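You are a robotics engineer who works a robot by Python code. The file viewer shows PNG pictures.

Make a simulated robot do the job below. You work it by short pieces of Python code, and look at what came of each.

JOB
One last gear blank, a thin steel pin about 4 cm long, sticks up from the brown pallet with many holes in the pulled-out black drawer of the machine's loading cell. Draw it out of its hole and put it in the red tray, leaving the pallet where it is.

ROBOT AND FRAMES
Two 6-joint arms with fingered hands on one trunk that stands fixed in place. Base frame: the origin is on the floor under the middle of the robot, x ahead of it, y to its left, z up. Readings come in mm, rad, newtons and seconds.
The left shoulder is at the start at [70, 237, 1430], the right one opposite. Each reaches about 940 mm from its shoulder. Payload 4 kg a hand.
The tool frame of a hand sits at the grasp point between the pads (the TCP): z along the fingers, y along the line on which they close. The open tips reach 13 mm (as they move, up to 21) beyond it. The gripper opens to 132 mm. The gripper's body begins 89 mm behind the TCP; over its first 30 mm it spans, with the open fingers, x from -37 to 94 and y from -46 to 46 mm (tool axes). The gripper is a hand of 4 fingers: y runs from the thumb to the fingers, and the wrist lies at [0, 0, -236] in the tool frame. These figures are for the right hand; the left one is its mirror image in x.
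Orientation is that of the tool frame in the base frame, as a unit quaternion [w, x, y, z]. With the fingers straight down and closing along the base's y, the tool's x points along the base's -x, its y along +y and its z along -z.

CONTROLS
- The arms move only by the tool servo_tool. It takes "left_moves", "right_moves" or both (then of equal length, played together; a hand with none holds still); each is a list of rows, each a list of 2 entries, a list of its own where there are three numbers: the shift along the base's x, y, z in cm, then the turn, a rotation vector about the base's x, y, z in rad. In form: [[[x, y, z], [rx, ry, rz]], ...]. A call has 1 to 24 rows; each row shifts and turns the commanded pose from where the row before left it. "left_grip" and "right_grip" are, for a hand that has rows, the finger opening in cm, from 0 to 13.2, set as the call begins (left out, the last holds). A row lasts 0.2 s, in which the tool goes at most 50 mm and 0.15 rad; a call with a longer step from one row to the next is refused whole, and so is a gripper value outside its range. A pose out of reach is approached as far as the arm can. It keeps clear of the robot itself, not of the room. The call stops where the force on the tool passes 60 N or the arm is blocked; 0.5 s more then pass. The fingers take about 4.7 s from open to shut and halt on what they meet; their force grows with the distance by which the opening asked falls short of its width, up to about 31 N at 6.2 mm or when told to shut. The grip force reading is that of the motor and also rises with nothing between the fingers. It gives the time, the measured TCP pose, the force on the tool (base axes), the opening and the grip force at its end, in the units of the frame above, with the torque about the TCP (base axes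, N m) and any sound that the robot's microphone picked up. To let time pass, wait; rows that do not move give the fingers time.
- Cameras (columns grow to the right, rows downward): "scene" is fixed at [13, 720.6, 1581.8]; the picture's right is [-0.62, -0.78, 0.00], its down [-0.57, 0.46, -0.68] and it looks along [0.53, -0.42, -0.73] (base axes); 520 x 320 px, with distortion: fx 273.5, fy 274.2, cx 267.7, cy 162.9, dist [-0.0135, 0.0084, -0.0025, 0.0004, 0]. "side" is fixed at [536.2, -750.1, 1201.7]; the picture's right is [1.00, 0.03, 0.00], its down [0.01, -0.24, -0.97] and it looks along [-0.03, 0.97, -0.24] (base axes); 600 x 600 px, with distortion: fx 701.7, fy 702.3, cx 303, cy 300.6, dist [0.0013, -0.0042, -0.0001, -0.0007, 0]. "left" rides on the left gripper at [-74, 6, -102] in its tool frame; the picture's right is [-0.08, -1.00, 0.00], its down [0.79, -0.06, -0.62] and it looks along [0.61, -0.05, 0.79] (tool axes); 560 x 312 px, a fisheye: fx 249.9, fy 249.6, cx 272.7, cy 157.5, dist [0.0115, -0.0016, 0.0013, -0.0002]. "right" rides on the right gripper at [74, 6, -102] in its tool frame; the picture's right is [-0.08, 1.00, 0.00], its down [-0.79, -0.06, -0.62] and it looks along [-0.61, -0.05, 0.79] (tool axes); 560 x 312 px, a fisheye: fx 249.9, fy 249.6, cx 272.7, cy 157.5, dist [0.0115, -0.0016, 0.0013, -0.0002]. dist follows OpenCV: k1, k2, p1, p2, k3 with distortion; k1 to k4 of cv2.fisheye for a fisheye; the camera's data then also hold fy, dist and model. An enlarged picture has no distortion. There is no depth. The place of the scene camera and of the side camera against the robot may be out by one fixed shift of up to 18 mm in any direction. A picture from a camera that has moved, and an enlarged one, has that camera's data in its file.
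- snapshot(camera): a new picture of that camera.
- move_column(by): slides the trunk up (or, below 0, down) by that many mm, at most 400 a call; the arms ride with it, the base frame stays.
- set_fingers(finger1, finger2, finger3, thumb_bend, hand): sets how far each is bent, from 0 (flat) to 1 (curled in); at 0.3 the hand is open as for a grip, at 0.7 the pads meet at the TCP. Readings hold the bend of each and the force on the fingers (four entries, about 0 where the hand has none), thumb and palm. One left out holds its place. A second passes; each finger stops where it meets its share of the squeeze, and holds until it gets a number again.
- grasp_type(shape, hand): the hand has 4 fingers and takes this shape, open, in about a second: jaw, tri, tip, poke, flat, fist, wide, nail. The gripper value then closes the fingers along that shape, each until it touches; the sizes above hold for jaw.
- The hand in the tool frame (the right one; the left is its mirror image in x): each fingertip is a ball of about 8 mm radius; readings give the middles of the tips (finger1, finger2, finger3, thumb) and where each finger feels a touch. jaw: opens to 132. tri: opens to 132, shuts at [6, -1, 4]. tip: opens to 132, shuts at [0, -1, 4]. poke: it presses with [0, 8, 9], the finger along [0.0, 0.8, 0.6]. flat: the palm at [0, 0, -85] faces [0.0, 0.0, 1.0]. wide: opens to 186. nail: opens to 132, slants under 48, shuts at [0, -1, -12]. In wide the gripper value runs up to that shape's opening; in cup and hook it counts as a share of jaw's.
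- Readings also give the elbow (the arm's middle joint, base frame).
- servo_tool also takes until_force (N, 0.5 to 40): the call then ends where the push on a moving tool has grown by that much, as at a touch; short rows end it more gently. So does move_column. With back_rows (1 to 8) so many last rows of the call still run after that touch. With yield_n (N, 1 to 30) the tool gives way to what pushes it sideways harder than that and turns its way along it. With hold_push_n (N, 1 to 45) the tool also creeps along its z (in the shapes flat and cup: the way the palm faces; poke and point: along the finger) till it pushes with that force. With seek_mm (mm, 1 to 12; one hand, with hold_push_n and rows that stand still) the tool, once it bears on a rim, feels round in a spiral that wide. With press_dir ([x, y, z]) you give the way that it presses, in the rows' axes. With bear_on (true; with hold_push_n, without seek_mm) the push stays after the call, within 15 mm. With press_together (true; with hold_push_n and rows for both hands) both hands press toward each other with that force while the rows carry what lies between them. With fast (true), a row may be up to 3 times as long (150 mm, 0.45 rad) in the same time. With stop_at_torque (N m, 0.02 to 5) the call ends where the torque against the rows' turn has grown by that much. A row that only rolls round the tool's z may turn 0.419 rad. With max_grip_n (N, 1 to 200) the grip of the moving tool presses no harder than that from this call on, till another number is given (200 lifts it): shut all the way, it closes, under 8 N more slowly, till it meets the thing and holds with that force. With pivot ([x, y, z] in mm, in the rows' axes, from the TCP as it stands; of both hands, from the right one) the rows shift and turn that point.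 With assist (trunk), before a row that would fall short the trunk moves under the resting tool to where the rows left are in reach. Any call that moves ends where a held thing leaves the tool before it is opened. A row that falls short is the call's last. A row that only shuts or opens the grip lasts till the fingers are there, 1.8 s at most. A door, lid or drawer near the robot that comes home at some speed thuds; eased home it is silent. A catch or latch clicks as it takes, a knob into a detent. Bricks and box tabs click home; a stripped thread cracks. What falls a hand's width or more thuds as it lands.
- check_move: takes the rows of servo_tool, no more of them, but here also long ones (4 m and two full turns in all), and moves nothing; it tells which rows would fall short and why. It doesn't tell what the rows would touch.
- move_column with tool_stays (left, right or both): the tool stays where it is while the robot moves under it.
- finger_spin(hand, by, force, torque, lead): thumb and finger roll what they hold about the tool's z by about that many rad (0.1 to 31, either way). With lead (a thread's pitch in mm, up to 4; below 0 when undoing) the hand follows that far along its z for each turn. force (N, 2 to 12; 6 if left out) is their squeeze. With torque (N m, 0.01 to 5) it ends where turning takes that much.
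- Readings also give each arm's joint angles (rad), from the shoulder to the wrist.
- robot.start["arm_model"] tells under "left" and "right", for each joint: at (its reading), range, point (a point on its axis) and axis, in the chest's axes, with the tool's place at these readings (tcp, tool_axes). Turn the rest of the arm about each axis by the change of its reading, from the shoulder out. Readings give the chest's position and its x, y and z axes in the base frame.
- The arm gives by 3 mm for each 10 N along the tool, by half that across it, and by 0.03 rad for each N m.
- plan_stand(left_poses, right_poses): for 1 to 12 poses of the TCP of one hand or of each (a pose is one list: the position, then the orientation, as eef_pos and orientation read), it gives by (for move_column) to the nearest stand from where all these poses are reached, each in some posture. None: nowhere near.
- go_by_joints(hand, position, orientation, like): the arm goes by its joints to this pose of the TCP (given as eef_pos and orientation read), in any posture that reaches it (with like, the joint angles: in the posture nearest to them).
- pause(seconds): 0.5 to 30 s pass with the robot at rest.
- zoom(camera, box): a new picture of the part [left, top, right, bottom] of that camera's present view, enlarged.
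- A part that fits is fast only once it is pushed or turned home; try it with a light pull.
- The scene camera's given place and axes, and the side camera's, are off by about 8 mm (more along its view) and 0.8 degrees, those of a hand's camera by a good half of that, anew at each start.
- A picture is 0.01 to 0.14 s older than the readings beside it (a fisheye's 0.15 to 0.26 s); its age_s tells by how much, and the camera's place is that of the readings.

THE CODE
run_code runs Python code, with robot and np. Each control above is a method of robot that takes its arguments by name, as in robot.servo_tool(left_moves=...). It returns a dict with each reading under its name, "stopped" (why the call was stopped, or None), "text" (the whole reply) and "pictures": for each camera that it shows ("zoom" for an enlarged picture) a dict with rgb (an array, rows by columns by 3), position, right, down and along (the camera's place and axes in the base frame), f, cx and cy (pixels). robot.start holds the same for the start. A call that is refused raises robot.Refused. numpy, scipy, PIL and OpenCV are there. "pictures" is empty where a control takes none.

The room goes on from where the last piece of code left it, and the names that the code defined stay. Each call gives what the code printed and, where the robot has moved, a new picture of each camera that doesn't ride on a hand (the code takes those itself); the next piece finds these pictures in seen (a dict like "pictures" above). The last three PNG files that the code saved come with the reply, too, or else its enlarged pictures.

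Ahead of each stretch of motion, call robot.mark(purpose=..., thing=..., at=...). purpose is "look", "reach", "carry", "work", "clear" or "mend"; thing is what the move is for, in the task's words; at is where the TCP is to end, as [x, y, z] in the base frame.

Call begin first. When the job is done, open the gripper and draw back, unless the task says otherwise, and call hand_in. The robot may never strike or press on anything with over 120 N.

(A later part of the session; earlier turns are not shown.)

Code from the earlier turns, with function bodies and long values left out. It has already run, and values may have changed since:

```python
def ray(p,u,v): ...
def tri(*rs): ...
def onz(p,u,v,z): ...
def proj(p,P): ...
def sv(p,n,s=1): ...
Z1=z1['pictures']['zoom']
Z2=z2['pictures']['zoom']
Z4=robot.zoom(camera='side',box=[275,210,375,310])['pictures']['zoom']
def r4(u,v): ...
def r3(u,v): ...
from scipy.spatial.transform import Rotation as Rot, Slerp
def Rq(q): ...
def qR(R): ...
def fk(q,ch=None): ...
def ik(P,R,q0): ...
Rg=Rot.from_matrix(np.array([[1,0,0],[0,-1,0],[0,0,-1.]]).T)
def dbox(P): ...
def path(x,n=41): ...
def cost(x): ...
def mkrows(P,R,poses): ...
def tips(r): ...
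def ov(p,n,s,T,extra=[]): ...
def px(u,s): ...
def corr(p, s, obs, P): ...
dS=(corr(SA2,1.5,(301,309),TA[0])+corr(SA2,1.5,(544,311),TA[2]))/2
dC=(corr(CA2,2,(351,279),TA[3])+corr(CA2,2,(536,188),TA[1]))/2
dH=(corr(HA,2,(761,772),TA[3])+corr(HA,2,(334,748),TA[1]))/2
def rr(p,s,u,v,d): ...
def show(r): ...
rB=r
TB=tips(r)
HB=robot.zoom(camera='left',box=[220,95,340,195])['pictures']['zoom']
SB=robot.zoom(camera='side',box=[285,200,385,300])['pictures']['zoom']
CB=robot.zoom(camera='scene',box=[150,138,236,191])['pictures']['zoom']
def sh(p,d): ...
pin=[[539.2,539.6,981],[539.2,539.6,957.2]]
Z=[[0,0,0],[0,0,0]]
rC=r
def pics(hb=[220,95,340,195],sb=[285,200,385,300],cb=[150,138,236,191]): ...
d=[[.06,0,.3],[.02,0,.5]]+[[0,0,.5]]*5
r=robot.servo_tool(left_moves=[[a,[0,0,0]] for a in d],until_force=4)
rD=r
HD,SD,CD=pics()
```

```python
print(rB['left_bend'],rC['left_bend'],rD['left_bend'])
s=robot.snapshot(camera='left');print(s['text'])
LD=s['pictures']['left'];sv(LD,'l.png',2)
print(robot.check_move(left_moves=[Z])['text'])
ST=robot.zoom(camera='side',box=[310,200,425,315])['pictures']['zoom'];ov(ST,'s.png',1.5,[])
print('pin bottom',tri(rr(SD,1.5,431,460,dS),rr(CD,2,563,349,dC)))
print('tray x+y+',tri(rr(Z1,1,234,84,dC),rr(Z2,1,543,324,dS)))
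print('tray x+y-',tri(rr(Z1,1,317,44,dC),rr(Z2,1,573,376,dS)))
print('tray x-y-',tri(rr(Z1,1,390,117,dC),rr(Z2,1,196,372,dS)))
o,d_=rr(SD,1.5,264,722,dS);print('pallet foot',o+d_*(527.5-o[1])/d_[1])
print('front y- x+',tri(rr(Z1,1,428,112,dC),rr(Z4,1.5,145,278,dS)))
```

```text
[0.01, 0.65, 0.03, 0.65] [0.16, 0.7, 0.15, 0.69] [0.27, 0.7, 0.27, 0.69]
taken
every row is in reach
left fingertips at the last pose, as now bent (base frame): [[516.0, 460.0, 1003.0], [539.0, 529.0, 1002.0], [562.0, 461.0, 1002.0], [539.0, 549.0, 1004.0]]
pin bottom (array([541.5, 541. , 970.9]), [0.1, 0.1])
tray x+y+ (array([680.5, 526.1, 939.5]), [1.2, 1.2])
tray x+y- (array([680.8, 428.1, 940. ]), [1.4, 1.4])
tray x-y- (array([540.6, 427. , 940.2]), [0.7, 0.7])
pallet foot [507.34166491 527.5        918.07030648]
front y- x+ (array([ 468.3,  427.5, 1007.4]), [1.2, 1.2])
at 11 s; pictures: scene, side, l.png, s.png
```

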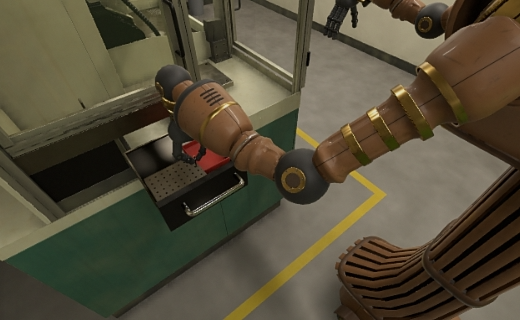

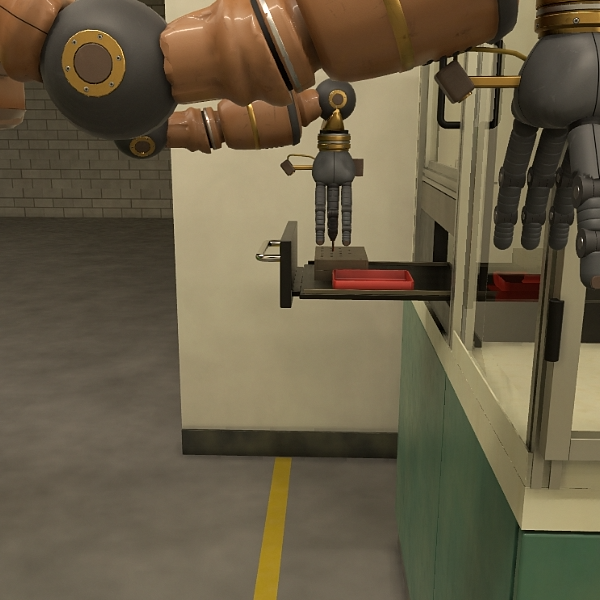

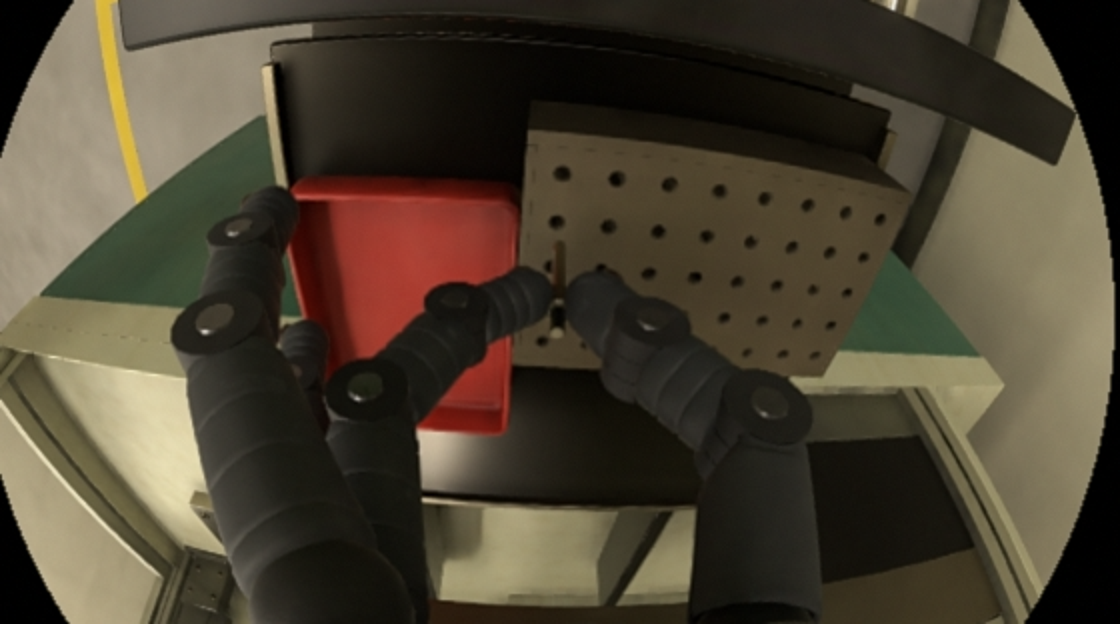

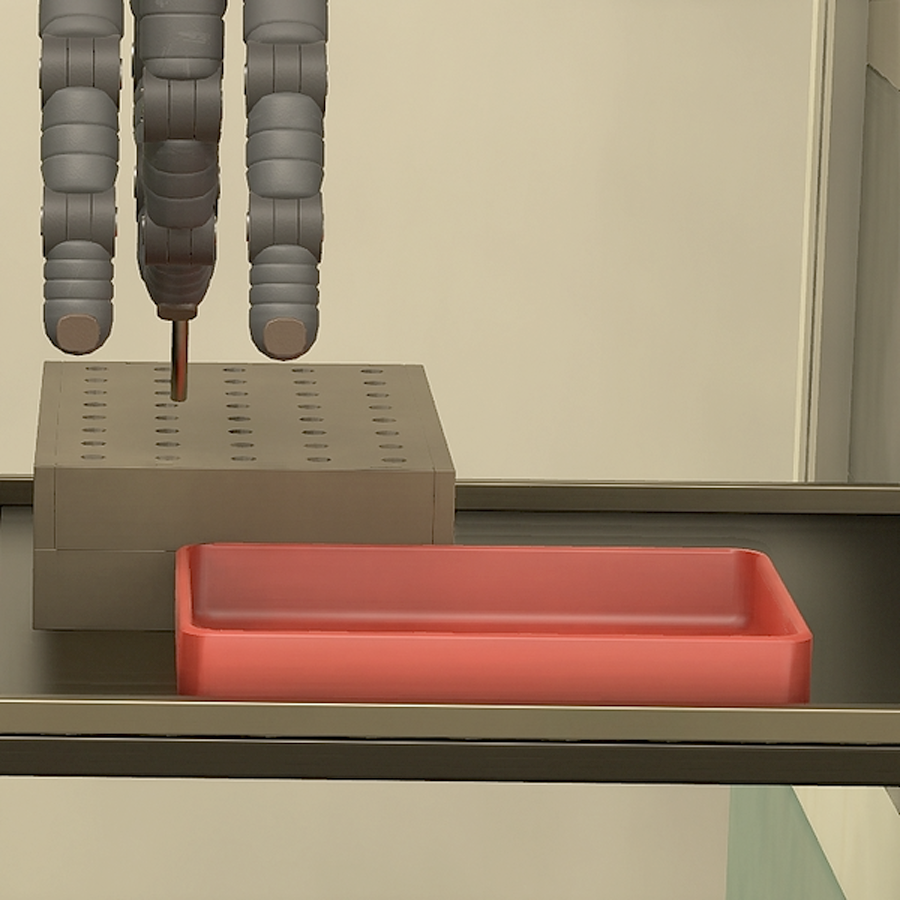

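```python
robot.mark(purpose='carry',thing='gear blank (steel pin) to the red tray',at=[617,473,955])
Pc=np.array(rD['left_eef_pos'])
B=[Pc,Pc+[35,-35,8],np.array([617,473,1010.]),np.array([617,473,963.])]
ts=np.linspace(0,1,11)[1:];ts=0.5*ts+0.5*(3*ts**2-2*ts**3)
ps=[((1-t)**3*B[0]+3*(1-t)**2*t*B[1]+3*(1-t)*t*t*B[2]+t**3*B[3],Rot.from_rotvec([0,-.3*t,0])*Rg) for t in ts]
rw=mkrows(Pc,Rg,ps)
c=robot.check_move(left_moves=rw+[[[0,0,-1],[0,0,0]]])['text'];print(c)
assert c.startswith('every')
r=robot.servo_tool(left_moves=rw);show(r)
if r['stopped'] is None:
    r=robot.servo_tool(left_moves=[[[0,0,-.25],[0,0,0]]]*2+[[[0,0,-.15],[0,0,0]]]*3,until_force=1.5);show(r)
HE,SE,CE=pics(hb=[180,60,380,200],sb=[290,190,425,325])
```

```text
every row is in reach
left fingertips at the last pose, as now bent (base frame): [[595.0, 393.0, 943.0], [617.0, 462.0, 948.0], [639.0, 394.0, 956.0], [617.0, 482.0, 950.0]]
stopped None
time_s 14.5
left_eef_pos [616.4, 471.5, 964.6]
left_orientation [-0.001, 0.989, 0.003, 0.148]
left_wrist_force [0.2, 0.9, 0.4]
left_grip_width 3.0
left_finger_force 7.7
left_finger forces [0.0, 6.9, 0.0, 0.1, 6.8, 0.1]
left_fingertips [[-23.5, 78.2, 3.3], [-0.3, 8.9, 4.5], [23.1, 77.2, 4.4], [0.6, -11.0, 3.0]]
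['left_touch: [-, [0.3, 3.1, 5.6], -, [0.4, -3.6, 4.0]]', "left joints allow a turn about the tool's z of: [1.222, -4.538]"]
stopped stopped in row 5 (left hand): the force on the tool changed by as much as was asked; the commanded pose now lies on the row's line, as far along as the tool got
time_s 16.3
left_eef_pos [616.4, 470.6, 954.2]
left_orientation [-0.002, 0.989, 0.003, 0.148]
left_wrist_force [0.3, 0.5, 1.0]
left_grip_width 3.1
left_finger_force 8.1
left_finger forces [0.0, 7.2, 0.1, 0.0, 7.0, 0.0]
left_fingertips [[-23.5, 78.2, 3.3], [-0.3, 8.9, 4.5], [23.1, 77.2, 4.4], [0.6, -11.0, 3.0]]
['left_touch: [-, [1.0, 3.6, 4.9], -, [1.7, -4.4, 3.5]]', "left joints allow a turn about the tool's z of: [1.222, -4.538]", "stopped in row 5 (left hand): the force on the tool changed by as much as was asked; the commanded pose now lies on the row's line, as far along as the tool got"]
at 16 s; pictures: scene, side, h.png, s.png, c.png
```

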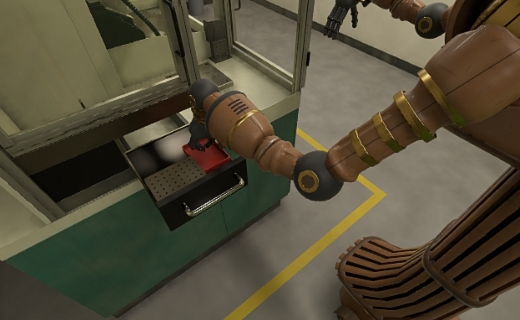

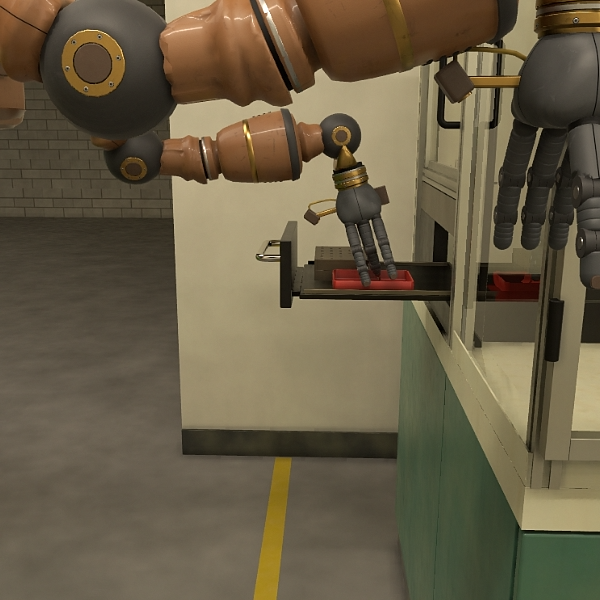

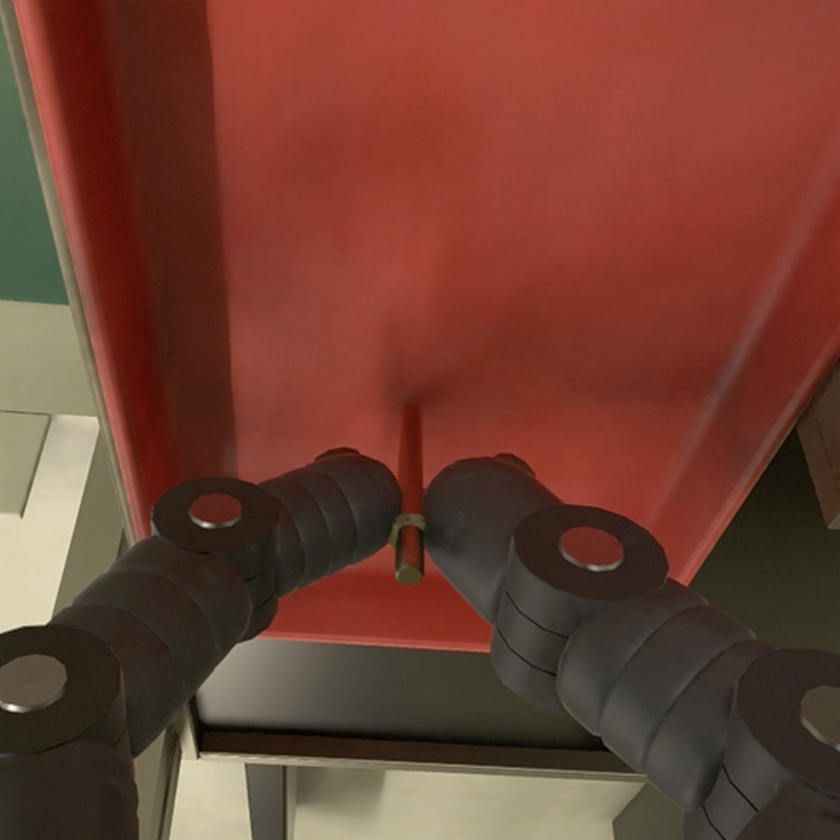

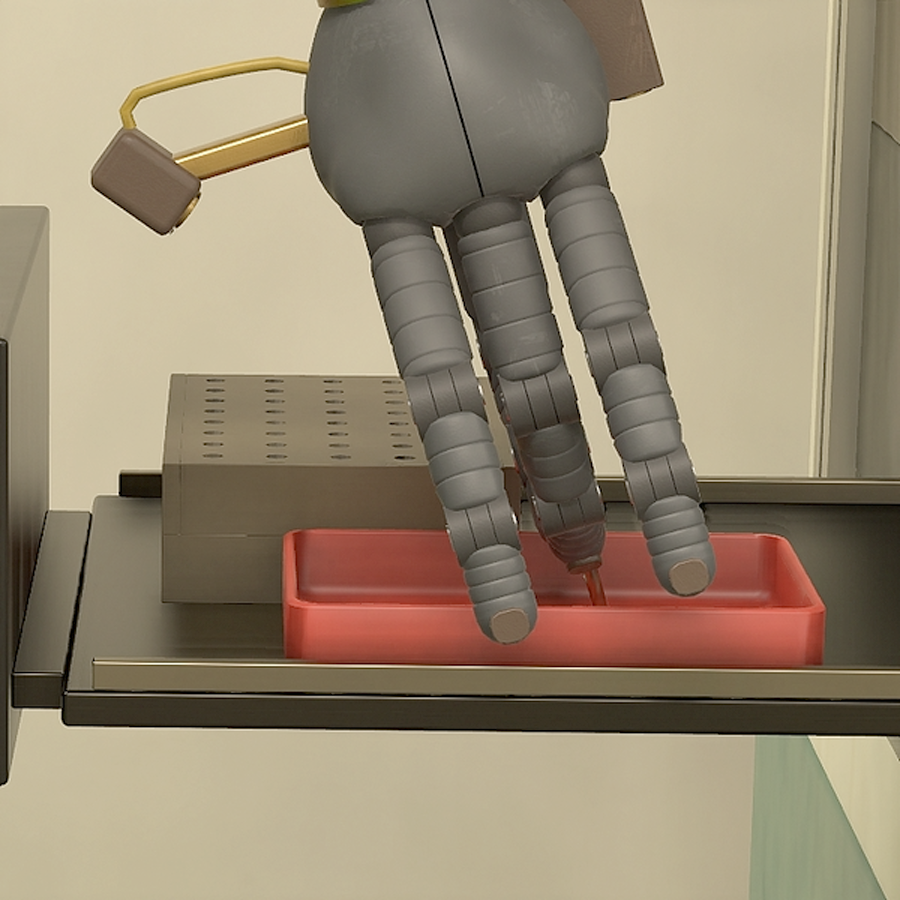

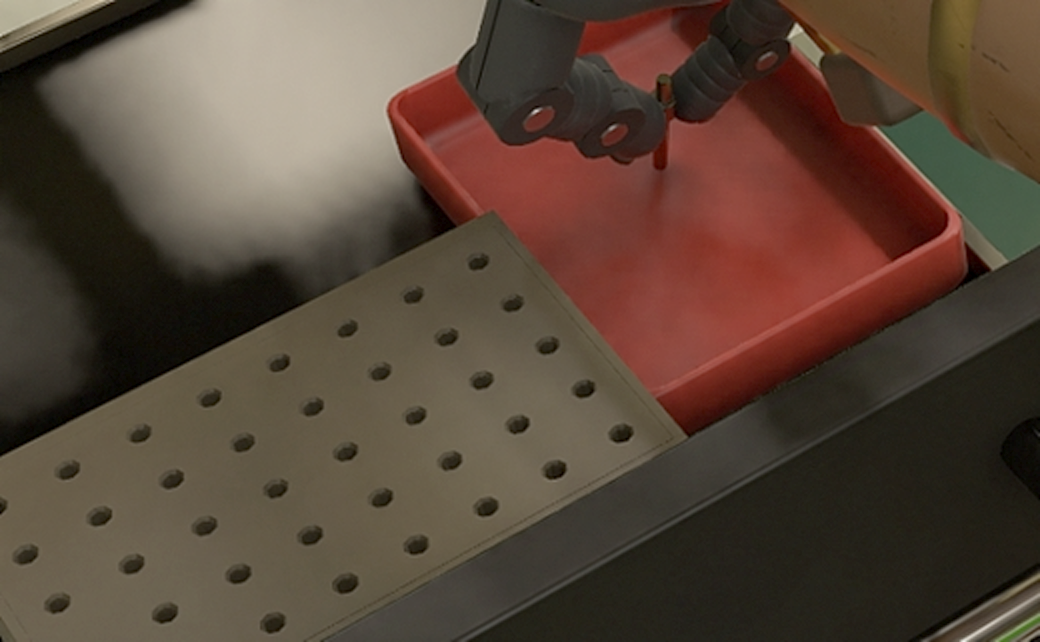

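```python
robot.mark(purpose='clear',thing='gear blank (steel pin) in the red tray',at=[570,455,1095])
up=[[-.1,0,.8],[-.3,0,2.0],[-.7,-.2,3.0],[-1.1,-.4,3.2],[-1.2,-.5,2.7],[-.9,-.4,1.7],[-.4,-.2,.7]]
up=[[a,[0,0,0]] for a in up]
c=robot.check_move(left_moves=up)['text'];print(c)
assert c.startswith('every')
r=robot.servo_tool(left_moves=[Z]*3,left_grip=2.0);show(r)
if r['left_grip_width']>12:
    r=robot.servo_tool(left_moves=up,left_grip=4.0);show(r)
HF,SF,CF=pics(hb=[190,20,370,160],sb=[270,170,425,325],cb=[140,125,250,205])
```

```text
every row is in reach
left fingertips at the last pose, as now bent (base frame): [[548.0, 376.0, 1086.0], [570.0, 445.0, 1090.0], [592.0, 377.0, 1098.0], [570.0, 465.0, 1092.0]]
stopped None
time_s 18.0
left_eef_pos [616.6, 470.6, 953.7]
left_orientation [-0.001, 0.989, 0.003, 0.148]
left_wrist_force [0.2, 0.2, -0.7]
left_grip_width 19.1
left_finger_force 0.1
left_finger forces [0.1, 0.0, 0.2, 0.0, 0.0, 0.1]
left_fingertips [[-22.6, 102.1, -12.7], [0.3, 18.3, 5.4], [22.9, 101.2, -10.5], [-0.1, -19.9, 4.0]]
["left joints allow a turn about the tool's z of: [1.222, -4.538]"]
stopped None
time_s 19.9
left_eef_pos [569.1, 453.8, 1096.9]
left_orientation [-0.002, 0.989, 0.003, 0.148]
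left_wrist_force [-0.5, -0.2, -0.3]
left_grip_width 38.8
left_finger_force 0.0
left_finger forces [0.1, 0.0, 0.0, 0.0, 0.1, 0.1]
left_fingertips [[-22.6, 102.1, -12.7], [-0.3, 28.4, 4.2], [22.9, 101.2, -10.5], [-0.2, -29.1, 4.5]]
["left joints allow a turn about the tool's z of: [1.571, -4.363]"]
at 20 s; pictures: scene, side, h.png, s.png, c.png
```

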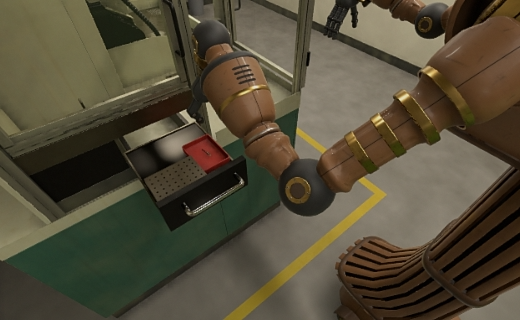

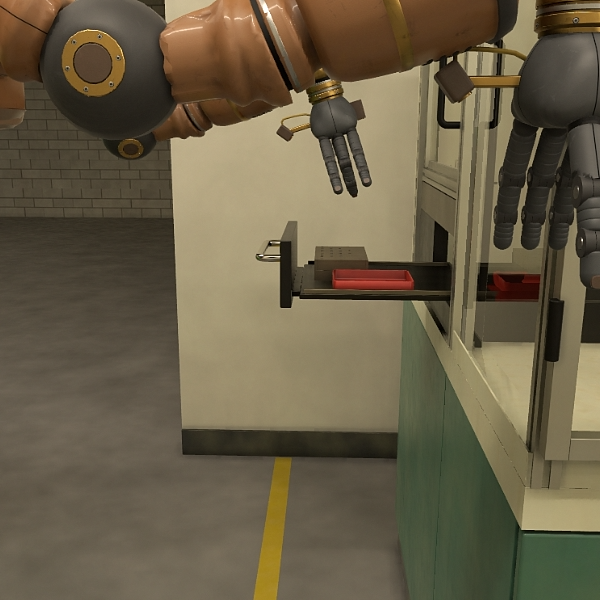

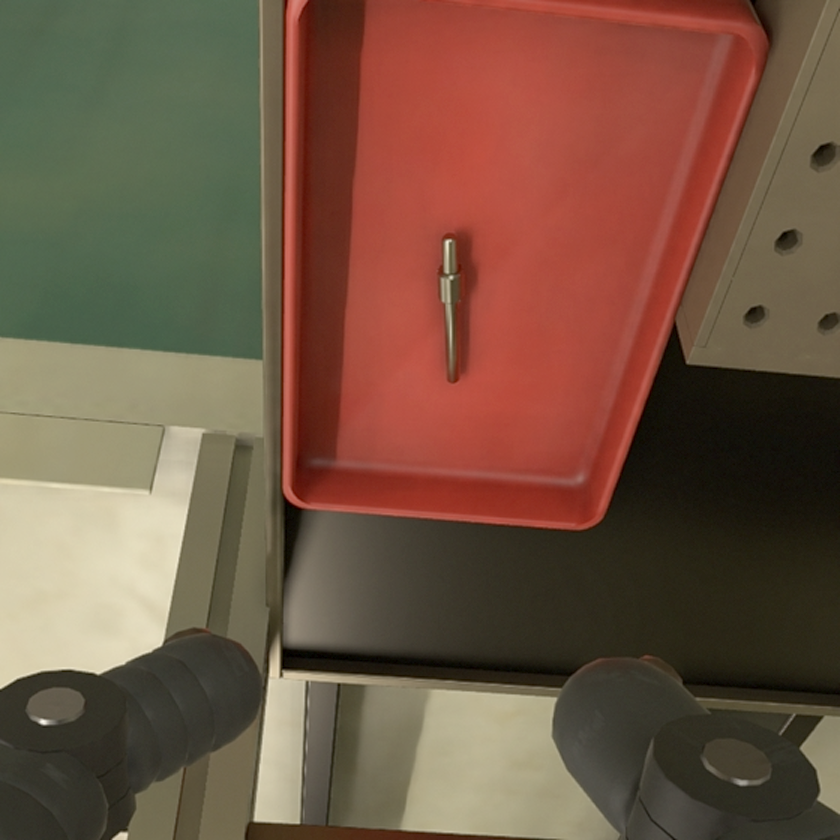

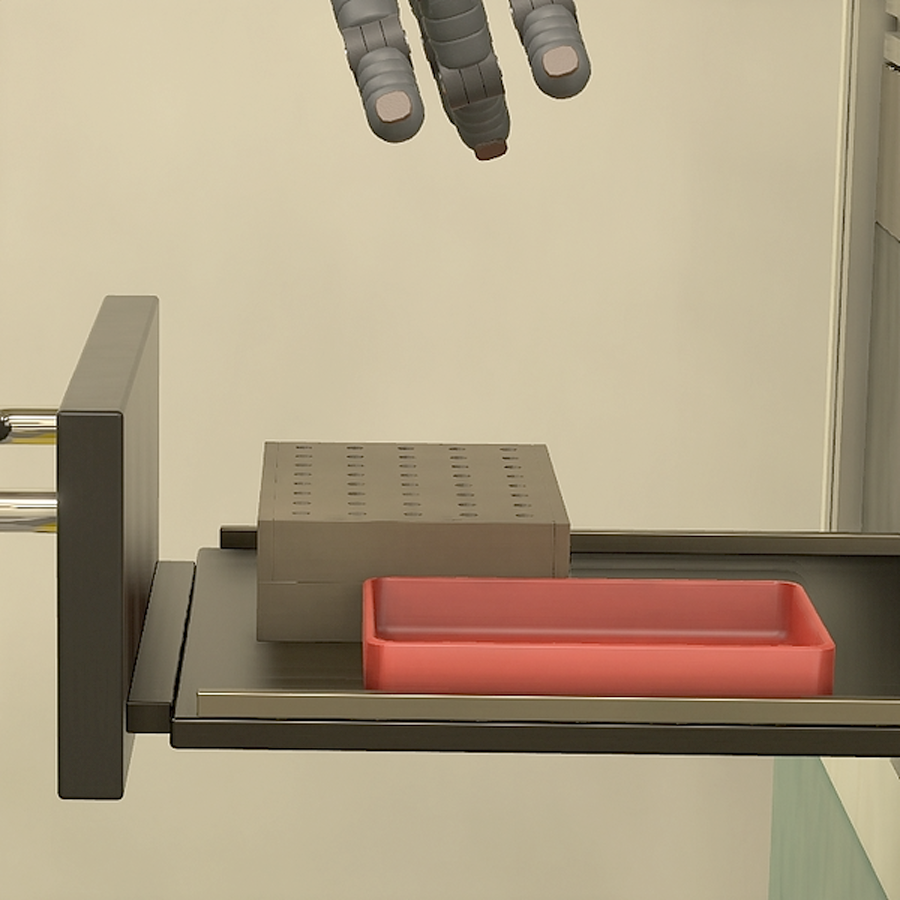

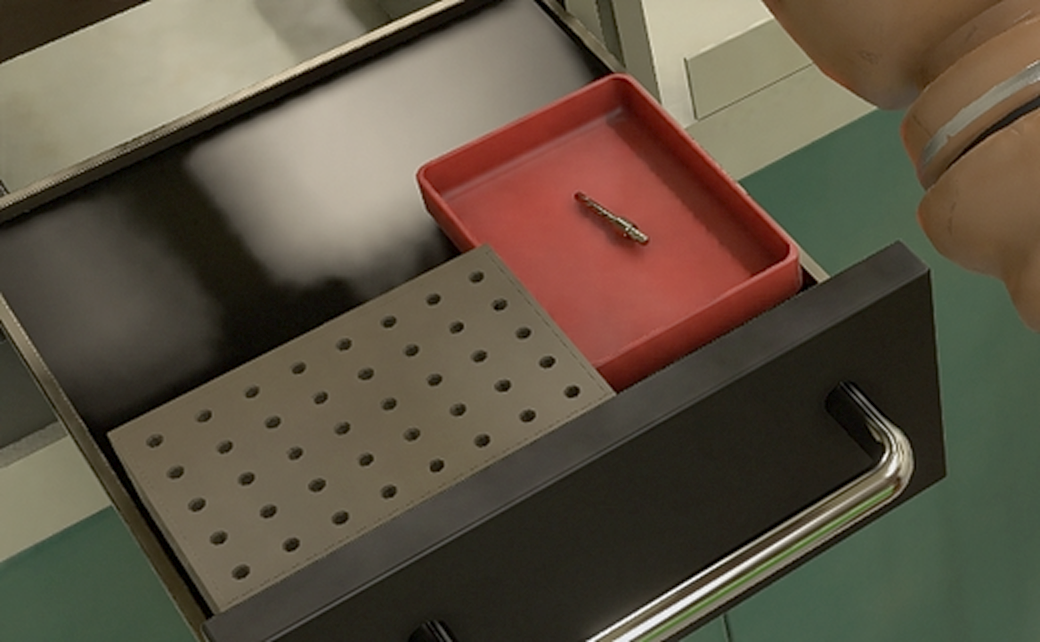

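Request:
hand_in()

```text
Handed in.
```

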